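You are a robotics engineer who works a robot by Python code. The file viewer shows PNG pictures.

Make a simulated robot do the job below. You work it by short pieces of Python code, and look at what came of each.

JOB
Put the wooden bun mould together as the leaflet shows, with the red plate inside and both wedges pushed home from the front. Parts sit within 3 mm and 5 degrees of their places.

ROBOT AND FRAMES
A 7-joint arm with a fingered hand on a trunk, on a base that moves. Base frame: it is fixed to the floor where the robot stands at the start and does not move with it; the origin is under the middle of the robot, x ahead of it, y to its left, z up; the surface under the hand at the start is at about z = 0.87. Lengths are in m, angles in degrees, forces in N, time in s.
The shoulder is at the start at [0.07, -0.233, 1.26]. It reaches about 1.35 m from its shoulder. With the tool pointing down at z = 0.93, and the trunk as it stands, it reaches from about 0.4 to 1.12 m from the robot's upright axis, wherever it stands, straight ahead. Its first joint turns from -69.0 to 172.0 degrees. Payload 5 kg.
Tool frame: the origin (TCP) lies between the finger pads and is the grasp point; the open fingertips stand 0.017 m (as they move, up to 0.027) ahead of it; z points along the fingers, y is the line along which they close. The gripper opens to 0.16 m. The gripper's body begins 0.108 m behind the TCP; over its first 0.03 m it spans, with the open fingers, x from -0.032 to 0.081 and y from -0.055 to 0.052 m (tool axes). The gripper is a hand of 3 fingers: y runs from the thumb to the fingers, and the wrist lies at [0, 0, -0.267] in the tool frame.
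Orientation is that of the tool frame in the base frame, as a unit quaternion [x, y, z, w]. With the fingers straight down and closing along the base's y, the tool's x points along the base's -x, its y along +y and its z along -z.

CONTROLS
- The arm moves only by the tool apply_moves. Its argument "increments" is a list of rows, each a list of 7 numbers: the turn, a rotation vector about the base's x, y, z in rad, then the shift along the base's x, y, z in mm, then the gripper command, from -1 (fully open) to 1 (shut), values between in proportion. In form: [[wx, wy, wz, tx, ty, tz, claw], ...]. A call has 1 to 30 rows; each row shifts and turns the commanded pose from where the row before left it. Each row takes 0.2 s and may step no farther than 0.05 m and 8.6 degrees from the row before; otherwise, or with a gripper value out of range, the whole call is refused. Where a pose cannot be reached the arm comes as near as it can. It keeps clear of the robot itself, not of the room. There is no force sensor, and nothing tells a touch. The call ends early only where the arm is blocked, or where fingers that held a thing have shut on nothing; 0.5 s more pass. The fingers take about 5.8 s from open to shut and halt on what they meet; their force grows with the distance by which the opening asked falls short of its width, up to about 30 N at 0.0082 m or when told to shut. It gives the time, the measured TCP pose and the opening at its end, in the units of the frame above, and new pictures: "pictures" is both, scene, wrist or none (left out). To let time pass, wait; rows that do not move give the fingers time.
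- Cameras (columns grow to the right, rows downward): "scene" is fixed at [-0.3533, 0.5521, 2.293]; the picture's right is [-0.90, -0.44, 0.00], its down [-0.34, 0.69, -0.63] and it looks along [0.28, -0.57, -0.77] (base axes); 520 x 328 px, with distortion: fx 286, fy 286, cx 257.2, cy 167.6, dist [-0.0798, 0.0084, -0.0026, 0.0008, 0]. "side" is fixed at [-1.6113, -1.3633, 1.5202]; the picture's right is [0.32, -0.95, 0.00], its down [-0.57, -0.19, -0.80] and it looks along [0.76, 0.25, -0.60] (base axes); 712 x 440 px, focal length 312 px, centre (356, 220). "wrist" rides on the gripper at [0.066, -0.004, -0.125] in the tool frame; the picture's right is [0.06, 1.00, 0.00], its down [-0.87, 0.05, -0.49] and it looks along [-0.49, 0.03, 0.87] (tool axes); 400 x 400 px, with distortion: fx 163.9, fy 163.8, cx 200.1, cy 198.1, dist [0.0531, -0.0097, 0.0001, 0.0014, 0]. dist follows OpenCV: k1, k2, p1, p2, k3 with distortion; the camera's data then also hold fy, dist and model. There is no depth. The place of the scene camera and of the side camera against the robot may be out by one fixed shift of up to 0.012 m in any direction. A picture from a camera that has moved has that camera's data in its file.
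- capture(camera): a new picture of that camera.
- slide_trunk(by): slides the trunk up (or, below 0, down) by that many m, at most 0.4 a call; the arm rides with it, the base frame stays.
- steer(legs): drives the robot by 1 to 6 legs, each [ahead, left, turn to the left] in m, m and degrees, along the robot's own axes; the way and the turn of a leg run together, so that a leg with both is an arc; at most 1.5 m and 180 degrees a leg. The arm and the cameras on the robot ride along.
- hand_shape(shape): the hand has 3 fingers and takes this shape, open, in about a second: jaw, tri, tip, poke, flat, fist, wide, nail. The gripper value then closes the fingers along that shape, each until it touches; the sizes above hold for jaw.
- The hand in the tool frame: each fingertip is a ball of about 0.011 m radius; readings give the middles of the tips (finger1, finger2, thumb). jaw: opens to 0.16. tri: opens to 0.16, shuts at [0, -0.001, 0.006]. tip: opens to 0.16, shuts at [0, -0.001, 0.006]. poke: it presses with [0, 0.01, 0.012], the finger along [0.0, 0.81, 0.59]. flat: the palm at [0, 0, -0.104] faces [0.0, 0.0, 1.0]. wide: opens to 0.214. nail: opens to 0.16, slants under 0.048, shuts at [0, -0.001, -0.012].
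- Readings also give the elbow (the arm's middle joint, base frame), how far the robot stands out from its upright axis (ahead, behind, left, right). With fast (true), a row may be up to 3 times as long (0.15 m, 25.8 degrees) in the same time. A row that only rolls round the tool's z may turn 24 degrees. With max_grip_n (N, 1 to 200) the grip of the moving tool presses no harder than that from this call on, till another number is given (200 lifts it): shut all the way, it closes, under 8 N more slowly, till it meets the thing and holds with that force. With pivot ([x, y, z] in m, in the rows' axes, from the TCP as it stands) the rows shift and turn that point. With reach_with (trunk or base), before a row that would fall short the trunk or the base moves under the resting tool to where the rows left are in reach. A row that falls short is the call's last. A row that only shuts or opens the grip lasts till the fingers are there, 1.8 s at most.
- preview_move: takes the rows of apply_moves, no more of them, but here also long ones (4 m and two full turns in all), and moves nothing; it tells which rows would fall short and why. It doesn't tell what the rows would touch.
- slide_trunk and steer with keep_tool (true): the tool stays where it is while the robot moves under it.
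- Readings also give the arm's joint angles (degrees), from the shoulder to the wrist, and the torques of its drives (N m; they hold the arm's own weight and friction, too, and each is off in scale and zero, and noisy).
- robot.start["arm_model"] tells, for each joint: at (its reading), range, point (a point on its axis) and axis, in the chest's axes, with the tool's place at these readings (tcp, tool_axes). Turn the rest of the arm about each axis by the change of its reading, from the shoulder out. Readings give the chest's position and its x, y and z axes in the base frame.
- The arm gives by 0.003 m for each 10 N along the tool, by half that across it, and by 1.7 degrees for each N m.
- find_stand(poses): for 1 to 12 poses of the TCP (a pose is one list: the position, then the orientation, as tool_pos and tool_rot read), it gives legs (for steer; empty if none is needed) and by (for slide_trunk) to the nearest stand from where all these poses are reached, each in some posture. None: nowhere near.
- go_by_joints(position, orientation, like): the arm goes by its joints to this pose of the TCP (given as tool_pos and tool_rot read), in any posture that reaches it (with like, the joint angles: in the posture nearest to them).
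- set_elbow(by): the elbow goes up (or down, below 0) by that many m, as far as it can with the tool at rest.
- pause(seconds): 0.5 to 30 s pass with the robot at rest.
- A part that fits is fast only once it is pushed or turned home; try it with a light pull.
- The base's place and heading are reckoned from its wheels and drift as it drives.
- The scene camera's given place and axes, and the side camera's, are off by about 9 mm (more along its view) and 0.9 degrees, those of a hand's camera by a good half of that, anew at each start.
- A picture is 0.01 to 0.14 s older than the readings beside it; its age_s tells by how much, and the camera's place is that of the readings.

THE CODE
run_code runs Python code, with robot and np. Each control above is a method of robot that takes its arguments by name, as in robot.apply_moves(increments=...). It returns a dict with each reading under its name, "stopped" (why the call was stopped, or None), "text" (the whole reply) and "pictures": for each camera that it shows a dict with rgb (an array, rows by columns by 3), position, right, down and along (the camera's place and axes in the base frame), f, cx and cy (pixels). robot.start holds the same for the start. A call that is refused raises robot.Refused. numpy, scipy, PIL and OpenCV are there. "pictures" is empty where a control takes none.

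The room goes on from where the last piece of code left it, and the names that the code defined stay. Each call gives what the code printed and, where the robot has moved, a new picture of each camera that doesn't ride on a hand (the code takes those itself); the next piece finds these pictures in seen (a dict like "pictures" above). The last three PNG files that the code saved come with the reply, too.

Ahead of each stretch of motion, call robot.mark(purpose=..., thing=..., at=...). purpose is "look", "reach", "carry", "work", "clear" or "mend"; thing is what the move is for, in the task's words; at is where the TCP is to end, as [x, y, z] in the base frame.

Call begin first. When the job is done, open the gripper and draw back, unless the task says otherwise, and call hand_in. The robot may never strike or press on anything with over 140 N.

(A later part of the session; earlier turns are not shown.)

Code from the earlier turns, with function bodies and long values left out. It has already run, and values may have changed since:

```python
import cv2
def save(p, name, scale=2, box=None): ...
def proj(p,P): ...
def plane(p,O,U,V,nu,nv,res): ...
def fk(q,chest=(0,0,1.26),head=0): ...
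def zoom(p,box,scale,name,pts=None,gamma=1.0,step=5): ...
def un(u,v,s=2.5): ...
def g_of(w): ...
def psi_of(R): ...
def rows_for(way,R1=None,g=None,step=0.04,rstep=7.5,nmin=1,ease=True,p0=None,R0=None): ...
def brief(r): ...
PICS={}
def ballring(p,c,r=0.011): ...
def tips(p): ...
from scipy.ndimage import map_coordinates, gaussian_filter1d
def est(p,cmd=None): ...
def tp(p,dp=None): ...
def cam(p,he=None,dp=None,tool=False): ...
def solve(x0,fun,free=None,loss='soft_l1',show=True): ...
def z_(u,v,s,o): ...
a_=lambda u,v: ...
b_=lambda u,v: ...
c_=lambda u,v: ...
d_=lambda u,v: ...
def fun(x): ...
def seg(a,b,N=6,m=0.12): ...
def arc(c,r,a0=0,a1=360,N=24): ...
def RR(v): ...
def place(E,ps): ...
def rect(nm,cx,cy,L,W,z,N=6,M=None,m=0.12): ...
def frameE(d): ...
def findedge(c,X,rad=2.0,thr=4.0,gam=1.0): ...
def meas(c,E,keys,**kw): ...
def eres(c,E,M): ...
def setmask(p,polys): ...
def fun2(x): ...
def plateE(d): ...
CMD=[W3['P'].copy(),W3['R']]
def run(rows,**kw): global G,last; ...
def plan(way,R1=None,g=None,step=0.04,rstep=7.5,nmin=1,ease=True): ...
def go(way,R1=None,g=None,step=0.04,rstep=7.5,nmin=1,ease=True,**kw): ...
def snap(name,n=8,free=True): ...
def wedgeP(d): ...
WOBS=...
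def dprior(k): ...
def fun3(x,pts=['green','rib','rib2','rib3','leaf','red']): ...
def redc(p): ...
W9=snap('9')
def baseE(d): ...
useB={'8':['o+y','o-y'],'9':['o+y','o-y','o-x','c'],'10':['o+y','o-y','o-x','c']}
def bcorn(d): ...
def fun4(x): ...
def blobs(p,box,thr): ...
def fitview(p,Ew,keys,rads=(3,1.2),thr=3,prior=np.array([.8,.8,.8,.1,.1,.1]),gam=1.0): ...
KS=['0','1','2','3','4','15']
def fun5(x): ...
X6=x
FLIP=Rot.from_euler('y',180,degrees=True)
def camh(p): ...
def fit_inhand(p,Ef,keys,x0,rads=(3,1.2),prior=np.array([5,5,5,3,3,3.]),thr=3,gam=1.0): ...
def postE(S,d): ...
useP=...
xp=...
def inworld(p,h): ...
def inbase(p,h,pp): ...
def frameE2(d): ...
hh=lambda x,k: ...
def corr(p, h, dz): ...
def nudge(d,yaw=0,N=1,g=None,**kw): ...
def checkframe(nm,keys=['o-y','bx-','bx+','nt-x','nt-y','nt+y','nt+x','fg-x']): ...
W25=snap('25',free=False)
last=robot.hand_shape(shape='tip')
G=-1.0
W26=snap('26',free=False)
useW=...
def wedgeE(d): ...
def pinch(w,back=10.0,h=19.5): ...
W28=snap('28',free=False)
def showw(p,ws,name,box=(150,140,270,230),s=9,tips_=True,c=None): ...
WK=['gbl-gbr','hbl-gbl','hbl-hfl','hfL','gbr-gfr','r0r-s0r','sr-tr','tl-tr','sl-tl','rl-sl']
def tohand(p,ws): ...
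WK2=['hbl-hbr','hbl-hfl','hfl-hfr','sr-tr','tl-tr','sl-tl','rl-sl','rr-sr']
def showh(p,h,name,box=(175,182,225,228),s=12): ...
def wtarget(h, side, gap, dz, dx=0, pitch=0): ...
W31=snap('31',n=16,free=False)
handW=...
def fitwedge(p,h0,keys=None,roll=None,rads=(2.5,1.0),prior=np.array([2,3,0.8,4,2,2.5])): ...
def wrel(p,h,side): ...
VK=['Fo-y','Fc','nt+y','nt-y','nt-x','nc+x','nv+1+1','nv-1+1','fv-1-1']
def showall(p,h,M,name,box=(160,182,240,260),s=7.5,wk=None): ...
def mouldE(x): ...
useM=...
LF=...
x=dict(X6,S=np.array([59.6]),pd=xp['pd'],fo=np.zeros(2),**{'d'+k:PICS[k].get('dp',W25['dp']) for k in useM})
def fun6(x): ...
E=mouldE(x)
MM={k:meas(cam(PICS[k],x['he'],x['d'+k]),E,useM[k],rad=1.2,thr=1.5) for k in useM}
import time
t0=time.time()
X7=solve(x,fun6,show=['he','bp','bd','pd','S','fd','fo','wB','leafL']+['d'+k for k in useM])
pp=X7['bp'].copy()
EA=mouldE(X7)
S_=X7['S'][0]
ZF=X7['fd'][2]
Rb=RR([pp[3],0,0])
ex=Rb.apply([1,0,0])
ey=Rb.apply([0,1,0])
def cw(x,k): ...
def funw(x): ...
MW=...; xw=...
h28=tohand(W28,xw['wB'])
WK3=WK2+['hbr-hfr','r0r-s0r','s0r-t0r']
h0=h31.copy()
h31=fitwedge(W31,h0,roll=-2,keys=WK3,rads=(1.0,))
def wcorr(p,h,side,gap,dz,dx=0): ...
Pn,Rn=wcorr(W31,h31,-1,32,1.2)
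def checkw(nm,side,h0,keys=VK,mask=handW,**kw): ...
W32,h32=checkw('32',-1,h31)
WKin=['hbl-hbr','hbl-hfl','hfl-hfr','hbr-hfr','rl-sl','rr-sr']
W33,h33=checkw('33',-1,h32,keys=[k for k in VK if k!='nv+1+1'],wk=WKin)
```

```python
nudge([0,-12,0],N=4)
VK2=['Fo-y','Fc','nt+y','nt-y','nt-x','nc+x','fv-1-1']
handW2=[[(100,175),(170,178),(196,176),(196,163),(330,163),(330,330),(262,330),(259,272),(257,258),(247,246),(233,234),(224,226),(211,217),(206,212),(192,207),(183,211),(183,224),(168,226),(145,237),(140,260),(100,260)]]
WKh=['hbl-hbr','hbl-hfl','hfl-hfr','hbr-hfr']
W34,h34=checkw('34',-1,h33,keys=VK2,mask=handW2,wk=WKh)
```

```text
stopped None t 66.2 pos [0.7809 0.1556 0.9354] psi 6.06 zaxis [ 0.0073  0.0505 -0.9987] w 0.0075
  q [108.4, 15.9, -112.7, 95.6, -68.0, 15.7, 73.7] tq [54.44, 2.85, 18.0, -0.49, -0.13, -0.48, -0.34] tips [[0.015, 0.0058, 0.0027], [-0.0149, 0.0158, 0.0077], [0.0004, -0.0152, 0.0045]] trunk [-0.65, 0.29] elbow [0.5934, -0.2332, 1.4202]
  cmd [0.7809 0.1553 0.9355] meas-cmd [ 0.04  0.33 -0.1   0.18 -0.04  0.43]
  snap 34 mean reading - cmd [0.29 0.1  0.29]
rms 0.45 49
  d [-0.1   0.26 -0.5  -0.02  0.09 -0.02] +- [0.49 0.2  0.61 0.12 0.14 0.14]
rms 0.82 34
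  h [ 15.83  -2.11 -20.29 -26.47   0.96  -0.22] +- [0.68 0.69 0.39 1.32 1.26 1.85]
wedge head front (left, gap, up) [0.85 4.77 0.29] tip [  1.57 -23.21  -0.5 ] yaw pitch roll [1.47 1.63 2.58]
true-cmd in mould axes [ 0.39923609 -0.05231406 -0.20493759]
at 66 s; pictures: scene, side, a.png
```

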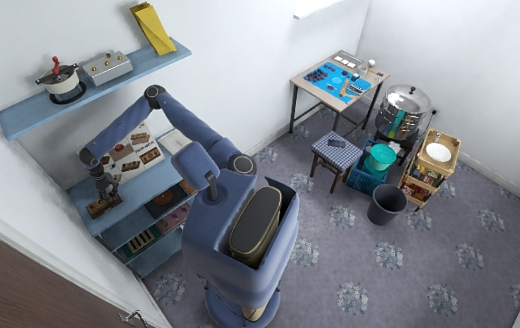

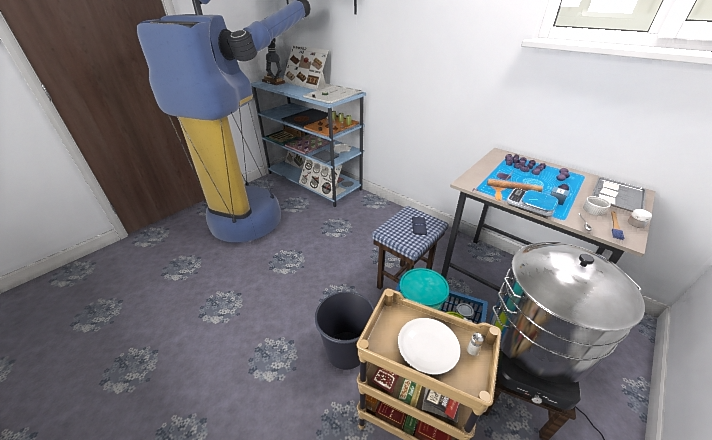

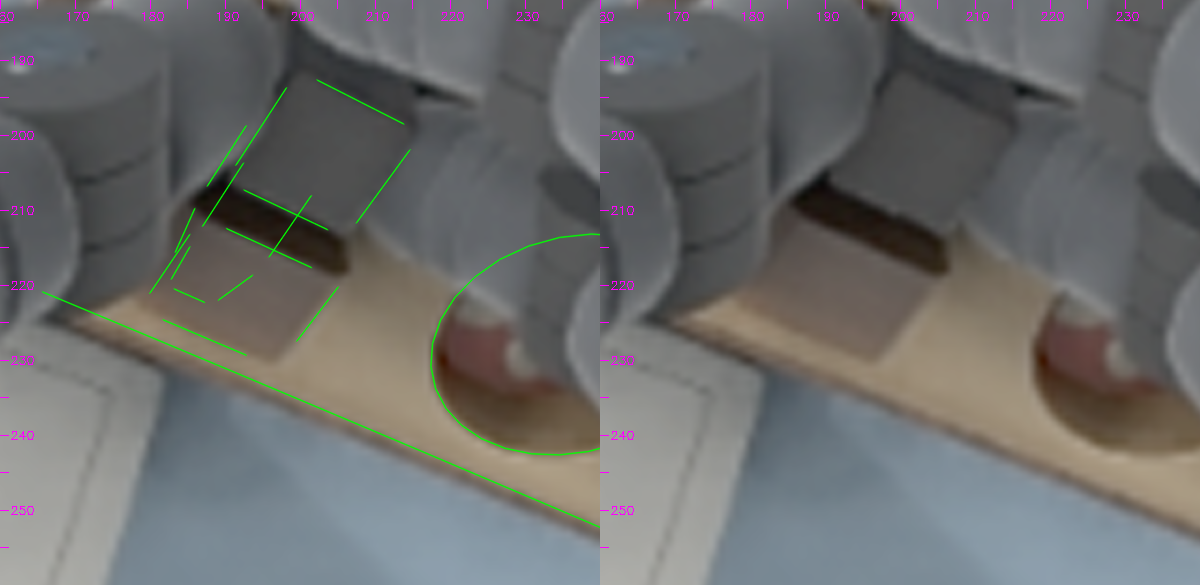

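```python
nudge([-0.3,-6,0],N=4)
W35,h35=checkw('35',-1,h34,keys=[k for k in VK2 if k!='nt+y'],mask=handW2,wk=WKh)
def force(r):
    q=r['joint angles'];ch=np.array(r['chest position']);p0,_,_=fk(q,ch)
    J=np.array([(fk(np.array(q)+np.eye(7)[i]*0.01,ch)[0]-p0)/np.radians(0.01) for i in range(7)])
    return J,np.array(r['joint torques'])
def dforce(r,refs):
    J,t_=force(r);t0=np.mean([force(a)[1] for a in refs],0);w=1/np.array([1,1,.9,.9,.2,.2,.1])
    return Rb.inv().apply(np.linalg.lstsq(J*w[:,None],(t_-t0)*w,rcond=None)[0]).round(1)
for p in(W34,W35): print('force on the wedge (left, front, up)',dforce(p['r'],[W32['r'],W33['r']]),proj(cam(p),X7['leafL']/1000))
```

```text
stopped None t 67.5 pos [0.7854 0.1533 0.9363] psi 6.18 zaxis [ 0.0073  0.0505 -0.9987] w 0.0064
  q [108.3, 16.0, -112.8, 95.0, -68.0, 15.9, 72.9] tq [55.99, 4.57, 18.07, -4.85, -0.62, -0.6, -0.33] tips [[0.0144, 0.0064, 0.004], [-0.0149, 0.0158, 0.0077], [-0.0003, -0.0156, 0.0049]] trunk [-0.65, 0.29] elbow [0.5948, -0.2325, 1.4213]
  cmd [0.7863 0.1528 0.9355] meas-cmd [-0.92  0.54  0.8   0.18 -0.04  0.55]
  snap 35 mean reading - cmd [-0.59  0.31  0.7 ]
rms 0.81 41
  d [-0.59  0.86 -0.22  0.03  0.02 -0.4 ] +- [0.52 0.25 0.6  0.12 0.12 0.24]
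rms 1.17 34
  h [ 19.29  -2.06 -19.77 -25.17  -6.64   2.82] +- [1.51 1.01 0.75 1.64 2.71 2.89]
wedge head front (left, gap, up) [ 2.35 -2.72  1.54] tip [  3.38 -30.55   4.49] yaw pitch roll [ 2.11 -6.04  5.64]
true-cmd in mould axes [0.64634799 1.53855204 0.48105257]
force on the wedge (left, front, up) [-0.  -1.5 -1.6] [[181.75674283 232.28606058]]
force on the wedge (left, front, up) [-1.3 -3.3  1. ] [[183.55457787 230.03482454]]
at 68 s; pictures: scene, side, a.png
```

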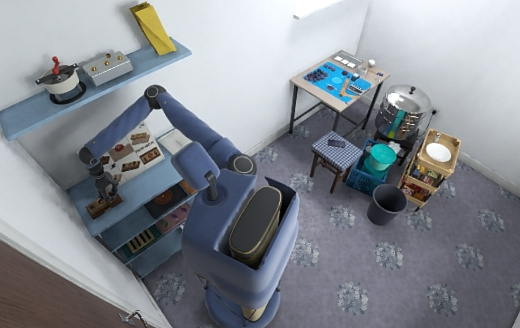

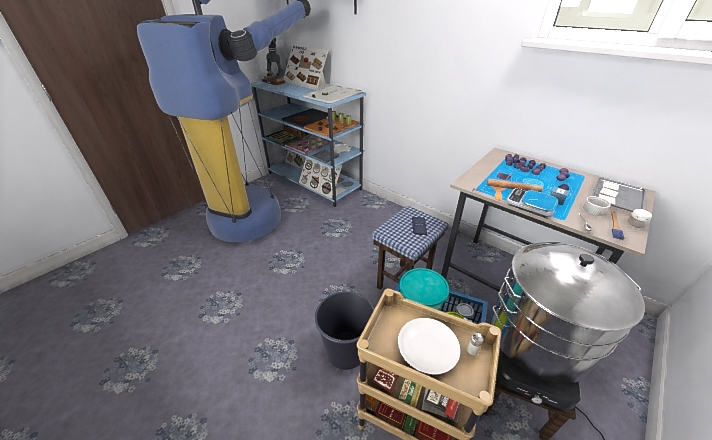

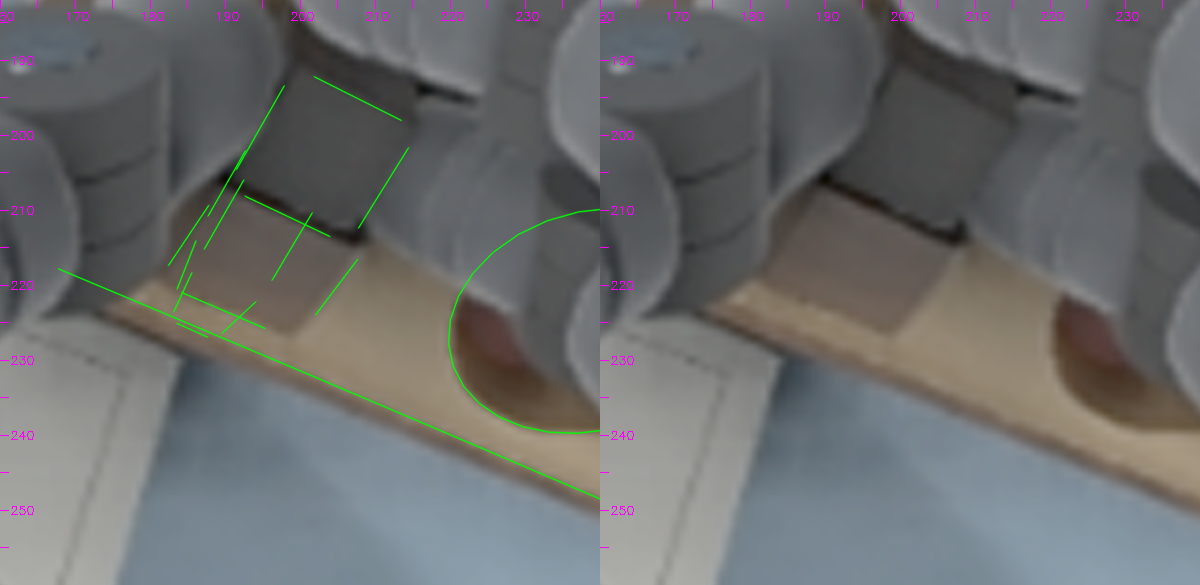

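```python
nudge([0,-2.2,0],N=2)
W36=snap('36',n=12,free=False)
def pair(ps,name,box=(170,182,230,245),s=8,gamma=0.55): save(np.hstack([zoom(p,box,s,None,gamma=gamma) for p in ps]),name,1)
pair([W35,W36],'a.png',s=10)
print('force',dforce(last,[W32['r'],W33['r']]))
def shift(a,b,box):
    x0,y0,x1,y1=box;A=cv2.cvtColor(a['rgb'],cv2.COLOR_RGB2GRAY).astype(np.float32);B=cv2.cvtColor(b['rgb'],cv2.COLOR_RGB2GRAY).astype(np.float32)
    Wm=np.array([[1,0,x0],[0,1,y0]],np.float32)
    try: cc,Wm=cv2.findTransformECC(A[y0:y1,x0:x1],B,Wm,cv2.MOTION_TRANSLATION,(3,200,1e-6),None,3)
    except Exception as e: return None
    return (Wm[:,2]-[x0,y0]).round(2),round(cc,3)
BX={'leaflet':(172,231,188,245),'post':(186,219,204,230),'head':(199,191,211,200)}
print({k:shift(W35,W36,b) for k,b in BX.items()})
```

```text
stopped None t 68.3 pos [0.7886 0.1536 0.9353] psi 6.06 zaxis [ 0.0073  0.0505 -0.9987] w 0.0065
  q [108.3, 16.0, -112.9, 94.6, -68.1, 16.0, 72.7] tq [56.26, 2.65, 18.68, -5.55, 0.13, -0.81, -0.52] tips [[0.0151, 0.007, 0.0048], [-0.0149, 0.0158, 0.0077], [-0.0003, -0.0156, 0.0049]] trunk [-0.65, 0.29] elbow [0.5964, -0.2328, 1.4173]
  cmd [0.7884 0.1519 0.9355] meas-cmd [ 0.24  1.66 -0.2   0.18 -0.04  0.43]
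  snap 36 mean reading - cmd [ 0.13  0.75 -0.02]
force [ 1.1 -3.6  0.5]
{'leaflet': (array([0.21, 1.98]), 0.991), 'post': (array([ 0.21, -0.29]), 0.989), 'head': (array([0.58, 0.55]), 0.993)}
at 68 s; pictures: scene, side, a.png
```

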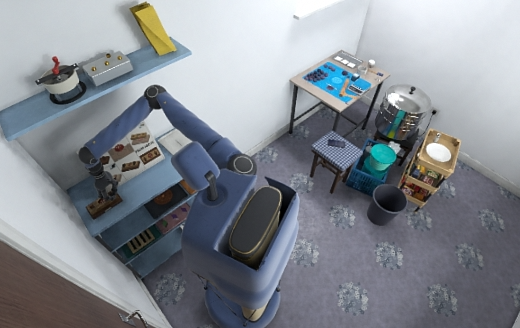

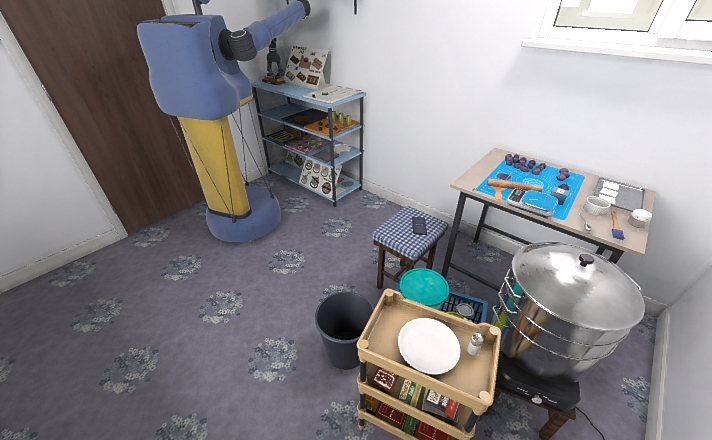

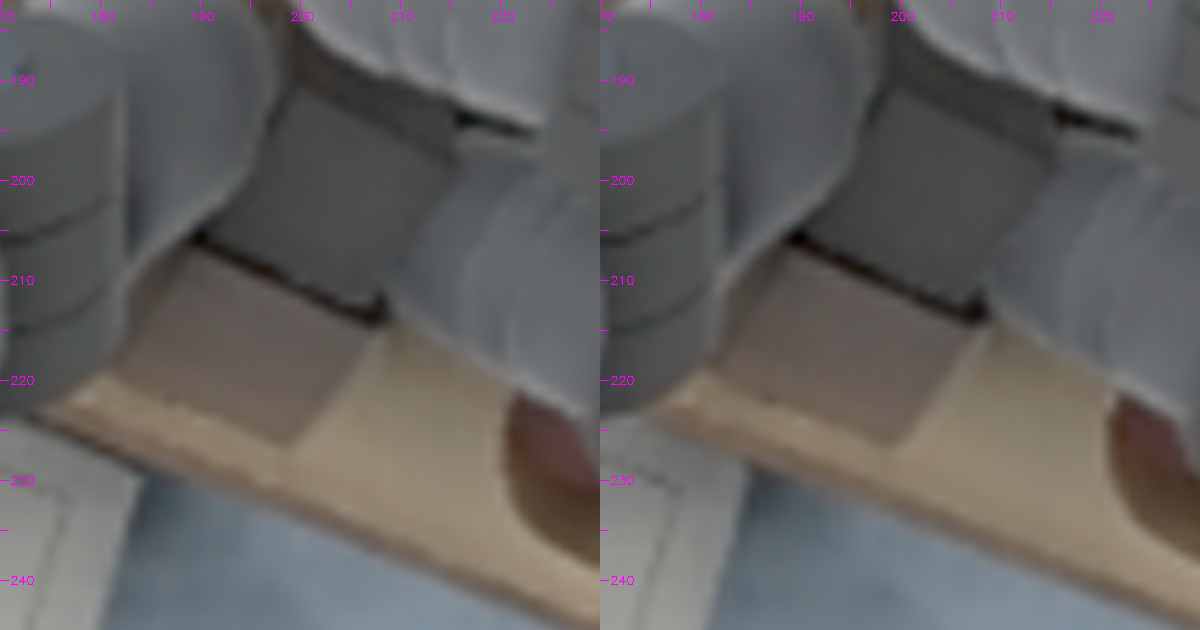

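```python
nudge([0,4.0,0],N=3)
W37=snap('37',n=12,free=False)
pair([W36,W37],'a.png',s=10)
print('force',dforce(last,[W32['r'],W33['r']]))
print({k:shift(W36,W37,b) for k,b in BX.items()})
```

```text
stopped None t 69.4 pos [0.7844 0.1531 0.9356] psi 5.95 zaxis [ 0.0074  0.0505 -0.9987] w 0.0068
  q [108.3, 16.0, -112.7, 95.2, -68.1, 15.7, 73.1] tq [55.25, 2.59, 20.46, -3.76, 0.11, 0.38, -0.3] tips [[0.0153, 0.0062, 0.0028], [-0.0149, 0.0158, 0.0077], [-0.0003, -0.0156, 0.0049]] trunk [-0.65, 0.29] elbow [0.5964, -0.2328, 1.4173]
  cmd [0.7846 0.1534 0.9355] meas-cmd [-0.25 -0.33  0.1   0.18 -0.03  0.32]
  snap 37 mean reading - cmd [ 0.23 -0.45  0.59]
force [0.1 0.6 2.1]
{'leaflet': (array([-1.37,  0.84]), 0.991), 'post': (array([-2.47,  1.55]), 0.972), 'head': (array([-0.08,  0.94]), 0.989)}
at 69 s; pictures: scene, side, a.png
```

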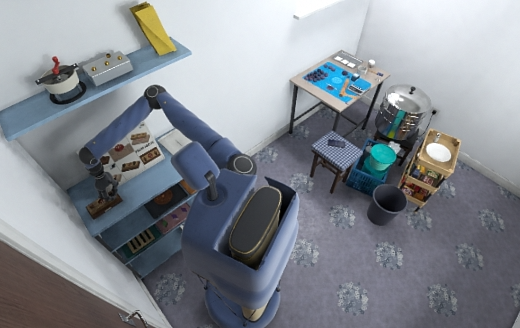

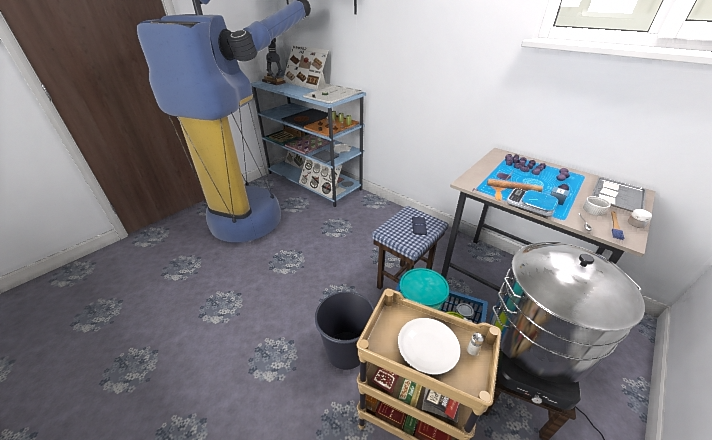

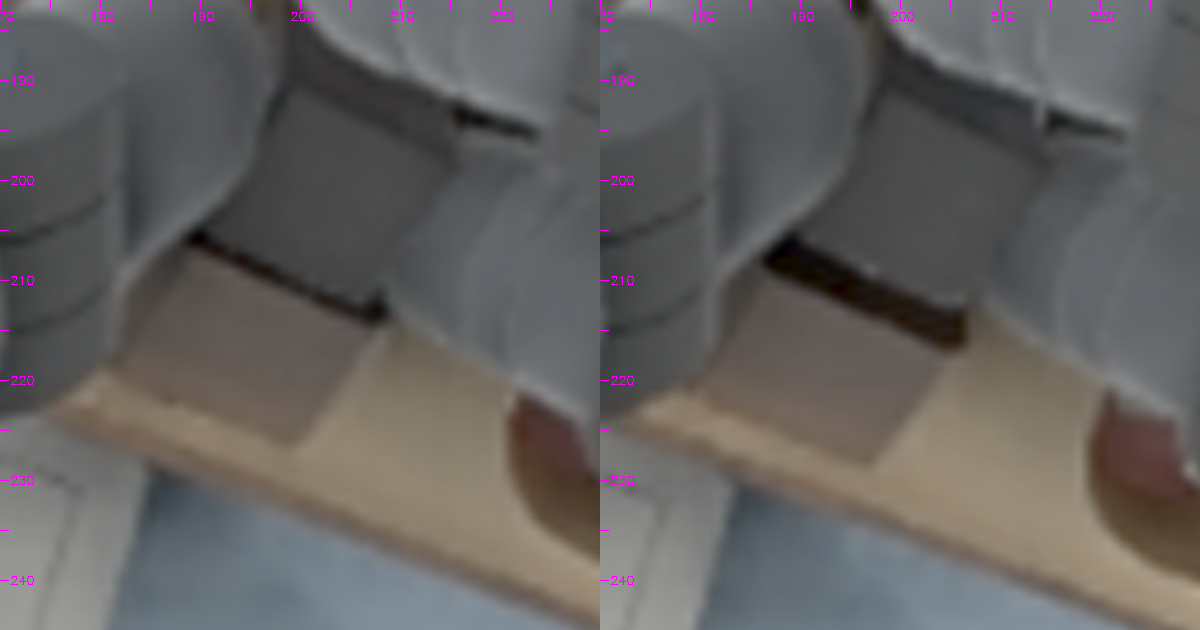

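```python
import matplotlib
```

```text
Traceback (most recent call last):
  File "code54", line 2, in <module>
    import matplotlib
ModuleNotFoundError: No module named 'matplotlib'
at 69 s; pictures: none, as the robot has not moved
```

```python
Rw=RR([-27.8,0,0]);o=np.array([16.2,-3.2,-0.8])
ss=np.arange(-24,24,0.1);ims=[]
for k in['32','33','34','35','36','37']:
    p=PICS[k];c=camh(p)
    im=plane(c,(o+Rw.apply([-24,13,0]))/1000,Rw.apply([1,0,0]),Rw.apply([0,-1,0]),960,520,0.00005)
    pr=im[160:360].astype(float).mean(0)
    g=pr.mean(1);dg=gaussian_filter1d(g,6,order=1);s=-24+np.arange(960)*0.05
    m=(s>-21)&(s<-14);i=np.argmax(dg*m);m2=(s>-3)&(s<2);j=np.argmin(dg*m2);m3=(s>-2)&(s<22);l=np.argmax(gaussian_filter1d(pr[:,0],6,order=1)*m3)
    print(k,'back edge %.2f front edge %.2f post edge %.2f'%(s[i],s[j],s[l]),'min',g[(s>-3)&(s<5)].min().round(1),p['r']['joint torques'])
    ims.append(cv2.resize((255*(im/255.)**0.5).astype(np.uint8),(600,325)))
save(np.vstack([np.hstack(ims[0::3]),np.hstack(ims[1::3]),np.hstack(ims[2::3])]),'a.png',1)
save(np.rot90(W9['rgb'],2),'b.png',8,(280,240,390,400))
```

```text
32 back edge -17.25 front edge -0.20 post edge -1.65 min 26.4 [53.44, 4.21, 19.66, -2.96, 0.19, 0.08, -0.36]
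33 back edge -17.45 front edge -0.10 post edge 17.85 min 11.0 [54.51, 2.3, 19.21, -2.82, -0.11, 0.3, -0.15]
34 back edge -17.85 front edge -0.45 post edge 5.50 min 2.9 [54.44, 2.85, 18.0, -0.49, -0.13, -0.48, -0.34]
35 back edge -18.25 front edge -1.30 post edge 0.45 min 7.1 [55.99, 4.57, 18.07, -4.85, -0.62, -0.6, -0.33]
36 back edge -18.25 front edge -1.35 post edge 0.45 min 6.0 [56.26, 2.65, 18.68, -5.55, 0.13, -0.81, -0.52]
37 back edge -17.65 front edge -0.40 post edge 3.85 min 2.2 [55.25, 2.59, 20.46, -3.76, 0.11, 0.38, -0.3]
at 69 s; pictures: a.png, b.png
```

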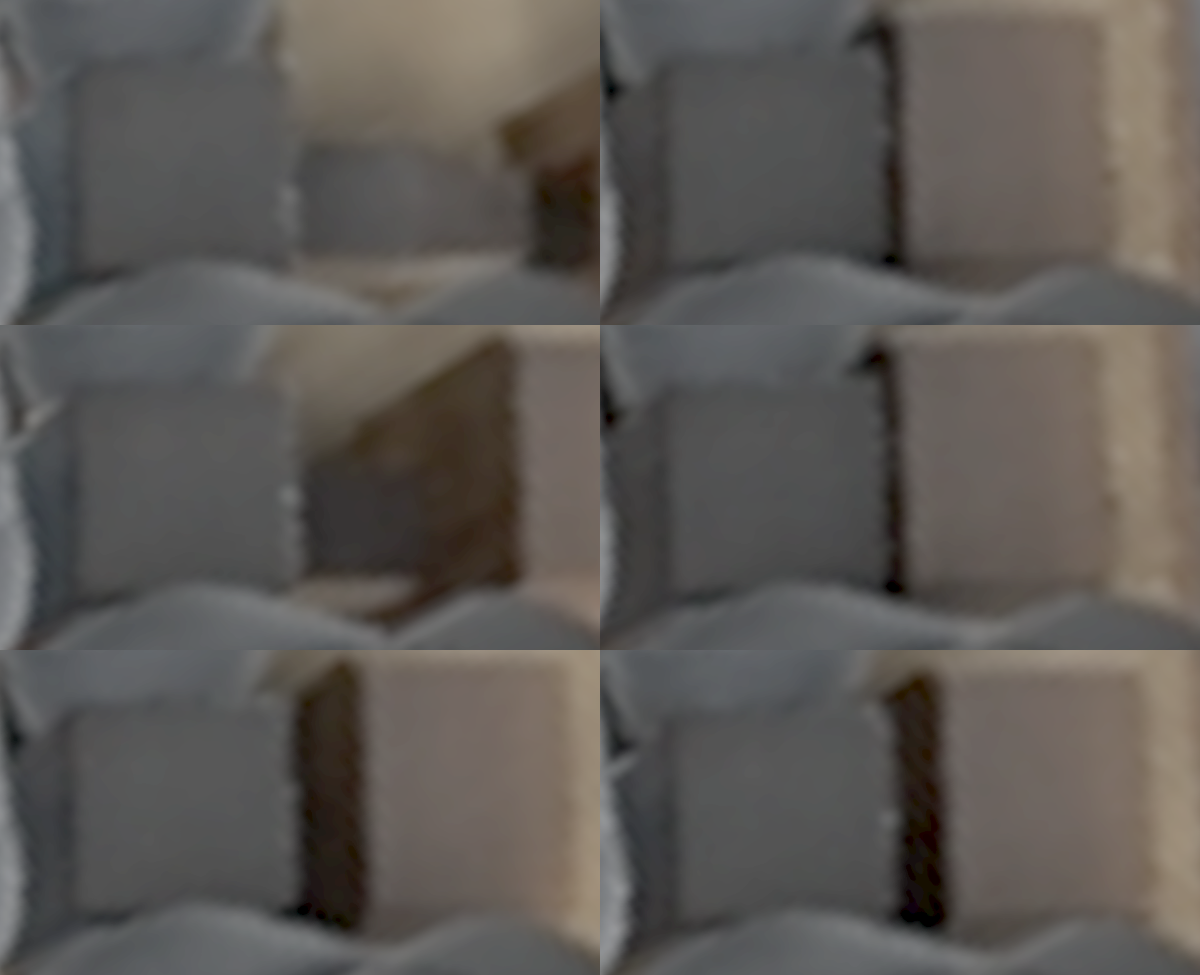

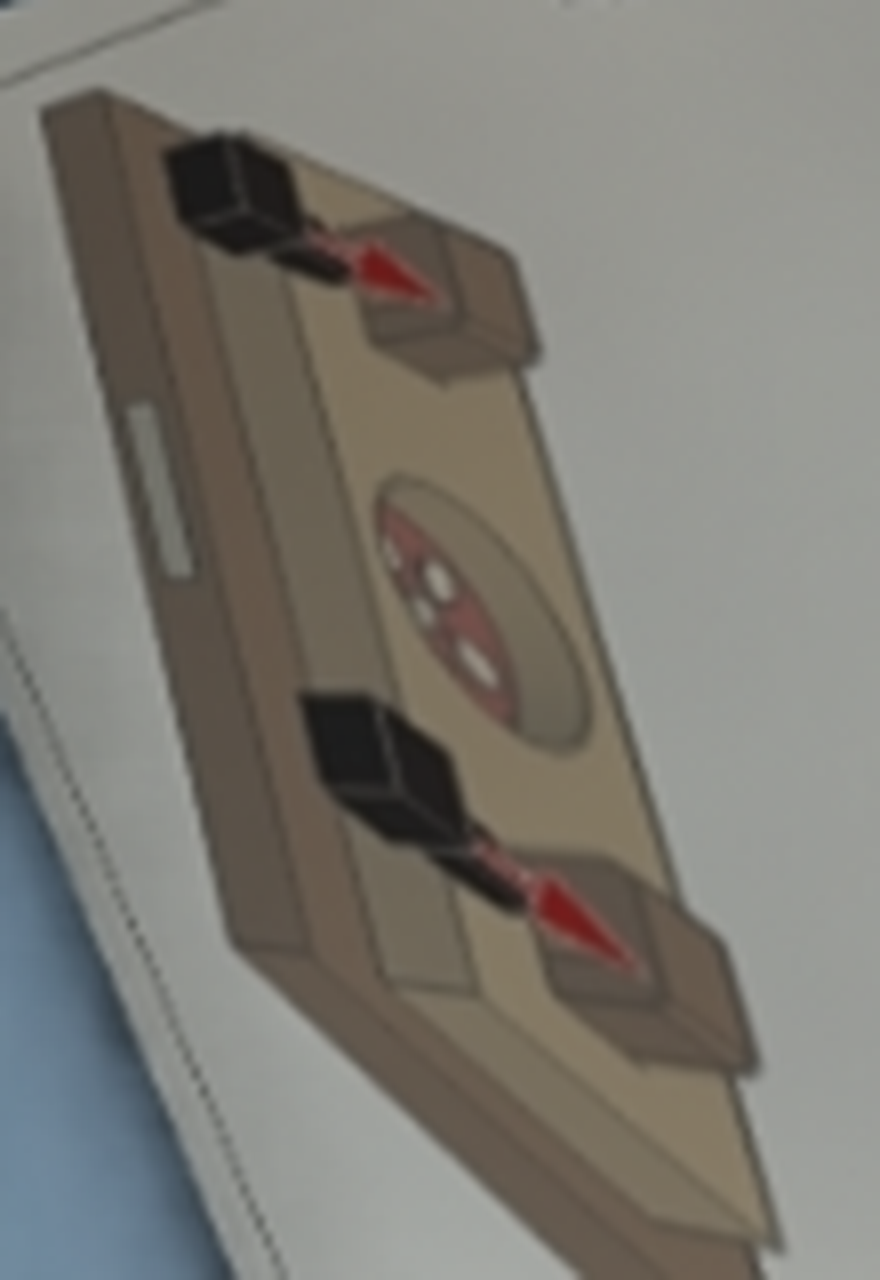

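```python
robot.mark(purpose='work',thing='first wedge',at=list(CMD[0]+ey*0.028))
v=(RR([pp[3]+0.8,0,0])).apply([0,28,0])
run([[0,0,0,*(v*f),G] for f in(0.12,0.25,0.26,0.25,0.12)])
W38=snap('38',n=12,free=False);setmask(W38,handW)
def refit_mould(p,keys,prior=np.array([3,3,3.])):
    global pp,EA,Rb,ex,ey
    x={'m':pp[[0,1,3]].copy(),'d':np.zeros(6)};m0=x['m'].copy()
    def E_(x): return mouldE(dict(X7,bp=np.array([x['m'][0],x['m'][1],pp[2],x['m'][2]])))
    for rad in(3,1.5,1.0):
        M=meas(cam(p,dp=x['d']),E_(x),keys,rad=rad,thr=1.5)
        x=solve(x,lambda x:np.r_[(x['m']-m0)/prior,x['d']/np.array([.6,.6,.6,.1,.1,.1]),eres(cam(p,dp=x['d']),E_(x),M)/0.4],show=rad==1.0)
    pp=np.array([x['m'][0],x['m'][1],pp[2],x['m'][2]]);EA=E_(x);p['dp']=x['d'];Rb=RR([pp[3],0,0]);ex=Rb.apply([1,0,0]);ey=Rb.apply([0,1,0])
    print('mould moved',(x['m']-m0).round(2));return M
M=refit_mould(W38,VK+['ft-y','o+y'])
h38=fitwedge(W38,h32,keys=WK3,rads=(1.8,1.0),prior=np.array([2,2,0.4,4,2,2.5]));wrel(W38,h38,-1)
showall(W38,h38,M,'a.png',box=(150,160,270,280),s=5)
pair([W32,W38],'b.png',s=10)
```

```text
stopped None t 70.9 pos [0.7587 0.1645 0.9348] psi 5.83 zaxis [ 0.0074  0.0504 -0.9987] w 0.0067
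  q [108.6, 15.9, -112.2, 98.6, -67.7, 14.7, 76.6] tq [54.21, 3.54, 20.36, -2.46, 0.27, 0.04, -0.22] tips [[0.0137, 0.0052, 0.0036], [-0.0149, 0.0158, 0.0077], [-0.0003, -0.0156, 0.0049]] trunk [-0.65, 0.29] elbow [0.5957, -0.232, 1.4209]
  cmd [0.7585 0.1635 0.9355] meas-cmd [ 0.18  1.   -0.7   0.18 -0.03  0.21]
  snap 38 mean reading - cmd [ 0.6   1.17 -0.41]
rms 0.61 85
  m [832.02 205.85  69.31] +- [0.69 0.61 0.17]
  d [-0.04  0.02 -0.34  0.02 -0.02  0.  ] +- [0.59 0.59 0.38 0.09 0.09 0.1 ]
mould moved [ 0.96 -0.49  1.19]
rms 1.03 79
  h [ 16.34  -3.59 -20.35 -27.22  -1.97  -1.86] +- [0.33 0.21 0.39 0.5  0.44 0.88]
wedge head front (left, gap, up) [ 0.87 29.68 -0.35] tip [0.51 1.69 0.31] yaw pitch roll [-0.73 -1.36  0.98]
at 71 s; pictures: scene, side, a.png, b.png
```

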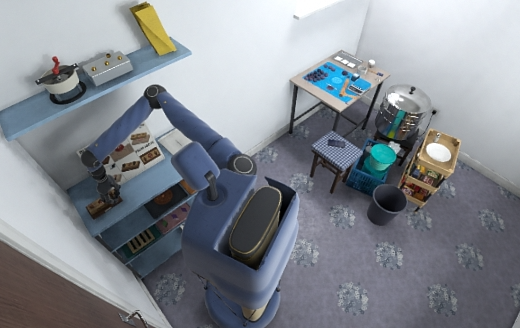

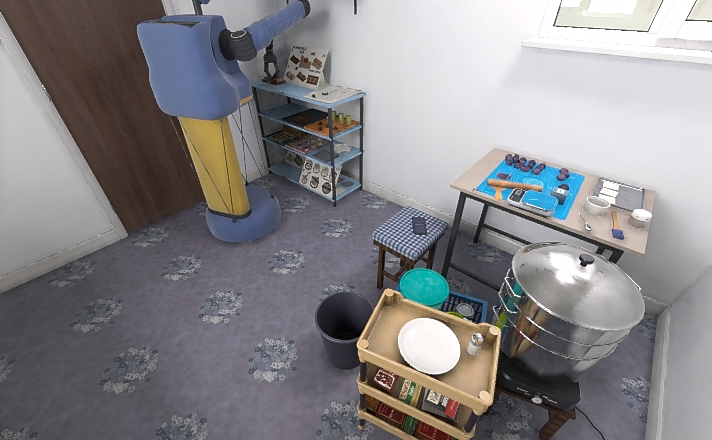

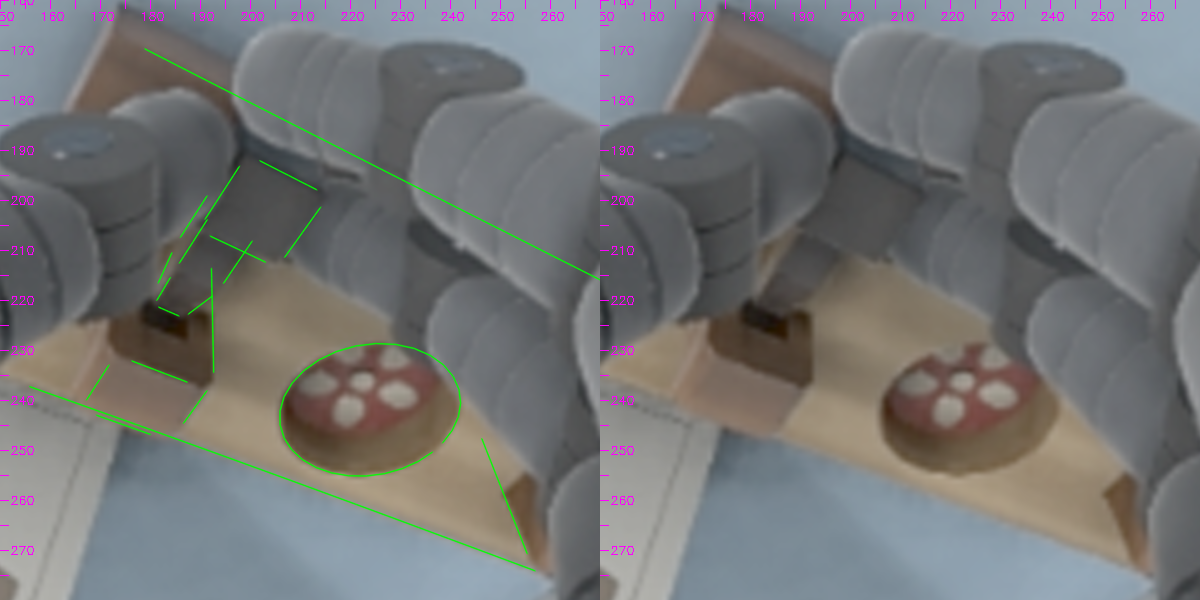

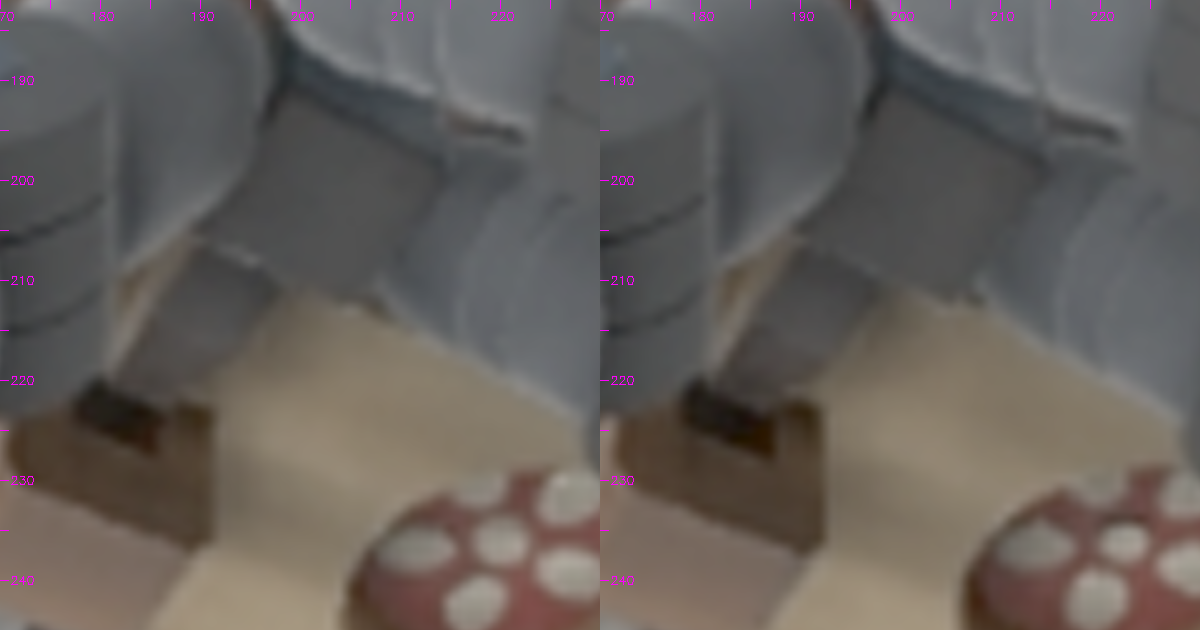

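```python
robot.mark(purpose='work',thing='first wedge',at=list(CMD[0]-ey*0.031))
rows=[[0,0,np.radians(0.7),*Rb.apply([-0.6,-3,0]),G]]+[[0,0,0,*Rb.apply([0,-d,0]),G] for d in(5,6,6,5,3,2,1)]
run(rows)
W39=snap('39',n=12,free=False)
def gapof(p,yaw=-27.8,o=np.array([16.2,-3.2,-0.8])):
    Rw=RR([yaw,0,0]);im=plane(camh(p),(o+Rw.apply([-24,13,0]))/1000,Rw.apply([1,0,0]),Rw.apply([0,-1,0]),960,520,0.00005)
    pr=im[160:360].astype(float).mean(0);g=pr.mean(1);dg=gaussian_filter1d(g,6,order=1);s=-24+np.arange(960)*0.05
    i=np.argmax(dg*((s>-21)&(s<-14)));j=np.argmin(dg*((s>-4)&(s<3)));l=np.argmax(gaussian_filter1d(pr[:,0],6,order=1)*((s>-3)&(s<12)))
    print('back edge %.2f front edge %.2f post edge %.2f band %.2f'%(s[i],s[j],s[l],s[l]-s[j]),'min',g[(s>-4)&(s<5)].min().round(1))
    return cv2.resize((255*(im/255.)**0.5).astype(np.uint8),(600,325))
save(np.hstack([gapof(W36),gapof(W39)]),'a.png',1);print('force',dforce(last,[W32['r'],W33['r'],W38['r']]))
```

```text
stopped None t 72.7 pos [0.7877 0.1533 0.9361] psi 6.52 zaxis [ 0.007   0.0525 -0.9986] w 0.0068
  q [108.4, 16.0, -112.9, 94.7, -68.0, 16.1, 72.3] tq [55.0, 3.03, 20.19, -2.98, 0.15, -0.19, -0.31] tips [[0.0137, 0.0052, 0.0036], [-0.0149, 0.0158, 0.0077], [-0.0003, -0.0156, 0.0049]] trunk [-0.65, 0.29] elbow [0.5967, -0.2343, 1.421]
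  cmd [0.7873 0.152  0.9355] meas-cmd [ 0.39  1.31  0.6   0.29 -0.04  0.19]
  snap 39 mean reading - cmd [0.42 0.75 0.32]
back edge -18.25 front edge -1.35 post edge 0.45 band 1.80 min 6.0
back edge -17.65 front edge -0.40 post edge 6.00 band 6.40 min 1.6
force [ 0.3 -0.9  0.7]
at 73 s; pictures: scene, side, a.png
```

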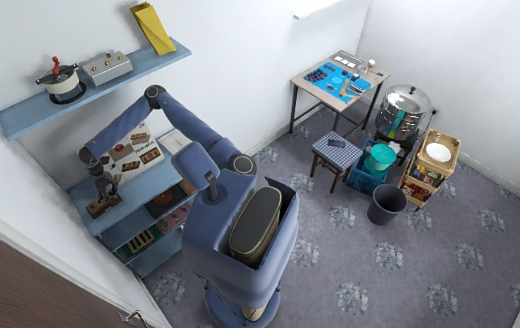

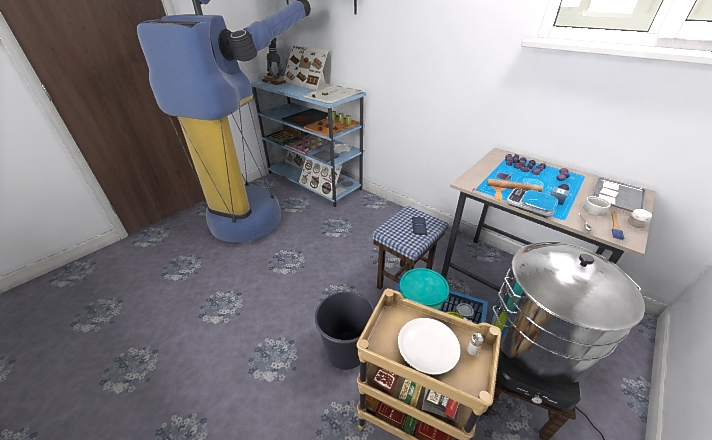

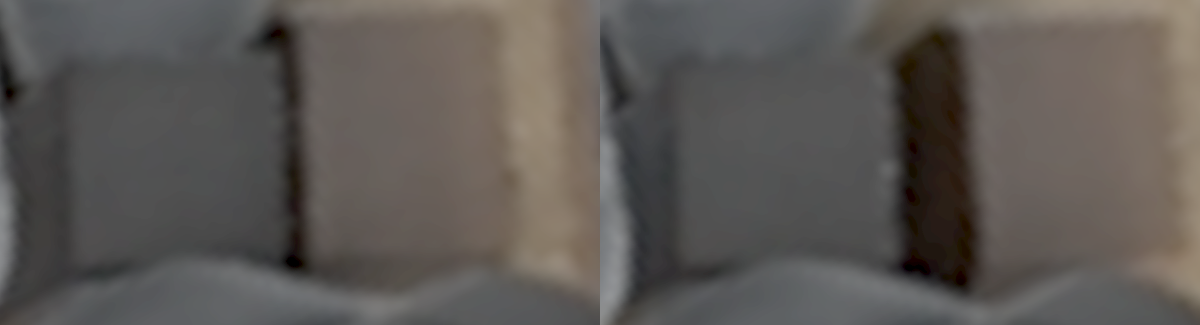

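```python
setmask(W39,handW2)
pp0=pp.copy();pp[:2]+=(-ey*2.3)[:2];pp[3]+=2.2
M=refit_mould(W39,VK2+['o-y']);print('total',pp-pp0,pp-X7['bp'])
showall(W39,h38,M,'c.png')
def squeeze_pose(side,gap,h=19.5,tilt=3.0):
    # thumb behind the post, two fingers on the back corners of the head
    yt=-(8+11);yf=8+gap+17.3+7.3
    Rh=RR([pp[3],0,-tilt])
    thumb=pp[:3]+Rb.apply([side*S_,yt,ZF+h]);half=(yf-yt)/2
    return (thumb+Rh.apply([0,half+0.5,5.0]))/1000,Rh*FLIP,(yf-yt-23)/1000
Pn,Rn,wq=squeeze_pose(-1,2.5);print(Pn,wq)
robot.mark(purpose='work',thing='first wedge',at=list(Pn))
run([[0,0,0,0,0,0,g_of(0.021)]])
W40=snap('40',free=False);pair([W39,W40],'a.png',s=10)
rows=[[0,0,0,0,0,dz,G] for dz in(4,8,10)];P1=CMD[0]+[0,0,0.022]
rows+=rows_for([Pn+[0,0,0.026]],Rn,g_of(0.046),p0=P1,R0=CMD[1],rstep=8.3)
print(robot.preview_move(increments=[[float(v) for v in r_] for r_ in rows])['text'])
if last['width']>0.017 and last['fingertips'][0][1]>0.016:
    run(rows)
    W41=snap('41',n=12,free=False)
    zoom(cam(W41),(140,130,270,290),7,'b.png',gamma=0.6,pts=[v for k,v in EA.items() if k[:2] in('o+','o-','Fo','Fc','nt','ft')])
```

```text
rms 0.62 65
  m [834.69 203.93  71.47] +- [0.81 0.64 0.2 ]
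  d [-0.02  0.04 -0.34 -0.03  0.04  0.  ] +- [0.59 0.59 0.65 0.11 0.1  0.1 ]
mould moved [ 0.52 -1.1  -0.04]
total [ 2.676603   -1.91621269  0.          2.16025388] [ 3.6405779  -2.40545997  0.          3.35350459]
[0.80729772 0.14979908 0.93786746] 0.031100000000000003
stopped None t 74.2 pos [0.7878 0.1534 0.9364] psi 6.41 zaxis [ 0.0072  0.0505 -0.9987] w 0.0234
  q [108.4, 16.0, -112.9, 94.8, -67.9, 16.0, 72.3] tq [55.41, 1.49, 18.91, -1.7, 0.12, 0.15, -0.52] tips [[0.0149, 0.0195, 0.0063], [-0.0151, 0.0203, 0.006], [-0.0002, -0.0248, 0.0052]] trunk [-0.65, 0.29] elbow [0.5962, -0.2323, 1.4187]
  cmd [0.7873 0.152  0.9355] meas-cmd [ 0.49  1.41  0.9   0.18 -0.04  0.08]
  snap 40 mean reading - cmd [0.43 0.76 0.59]
every row is in reach
fingertips at the last pose, as now bent (base frame): [[0.784, 0.142, 0.957], [0.793, 0.171, 0.957], [0.832, 0.142, 0.96]]
stopped None t 77.1 pos [0.8069 0.1498 0.9642] psi 71.77 zaxis [ 0.0477 -0.0148 -0.9988] w 0.0453
  q [116.5, 10.8, -122.7, 93.7, -61.6, 21.1, 9.6] tq [54.2, 4.55, 18.25, -5.18, 0.01, -0.14, -0.3] tips [[0.0156, 0.0332, 0.0066], [-0.0151, 0.0334, 0.0073], [-0.0003, -0.0349, 0.0045]] trunk [-0.65, 0.29] elbow [0.5773, -0.1853, 1.4911]
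  cmd [0.8073 0.1498 0.9639] meas-cmd [-0.4   0.    0.33  0.09  0.11  0.3 ]
  snap 41 mean reading - cmd [ 0.49 -0.    0.5 ]
at 77 s; pictures: scene, side, c.png, a.png, b.png
```

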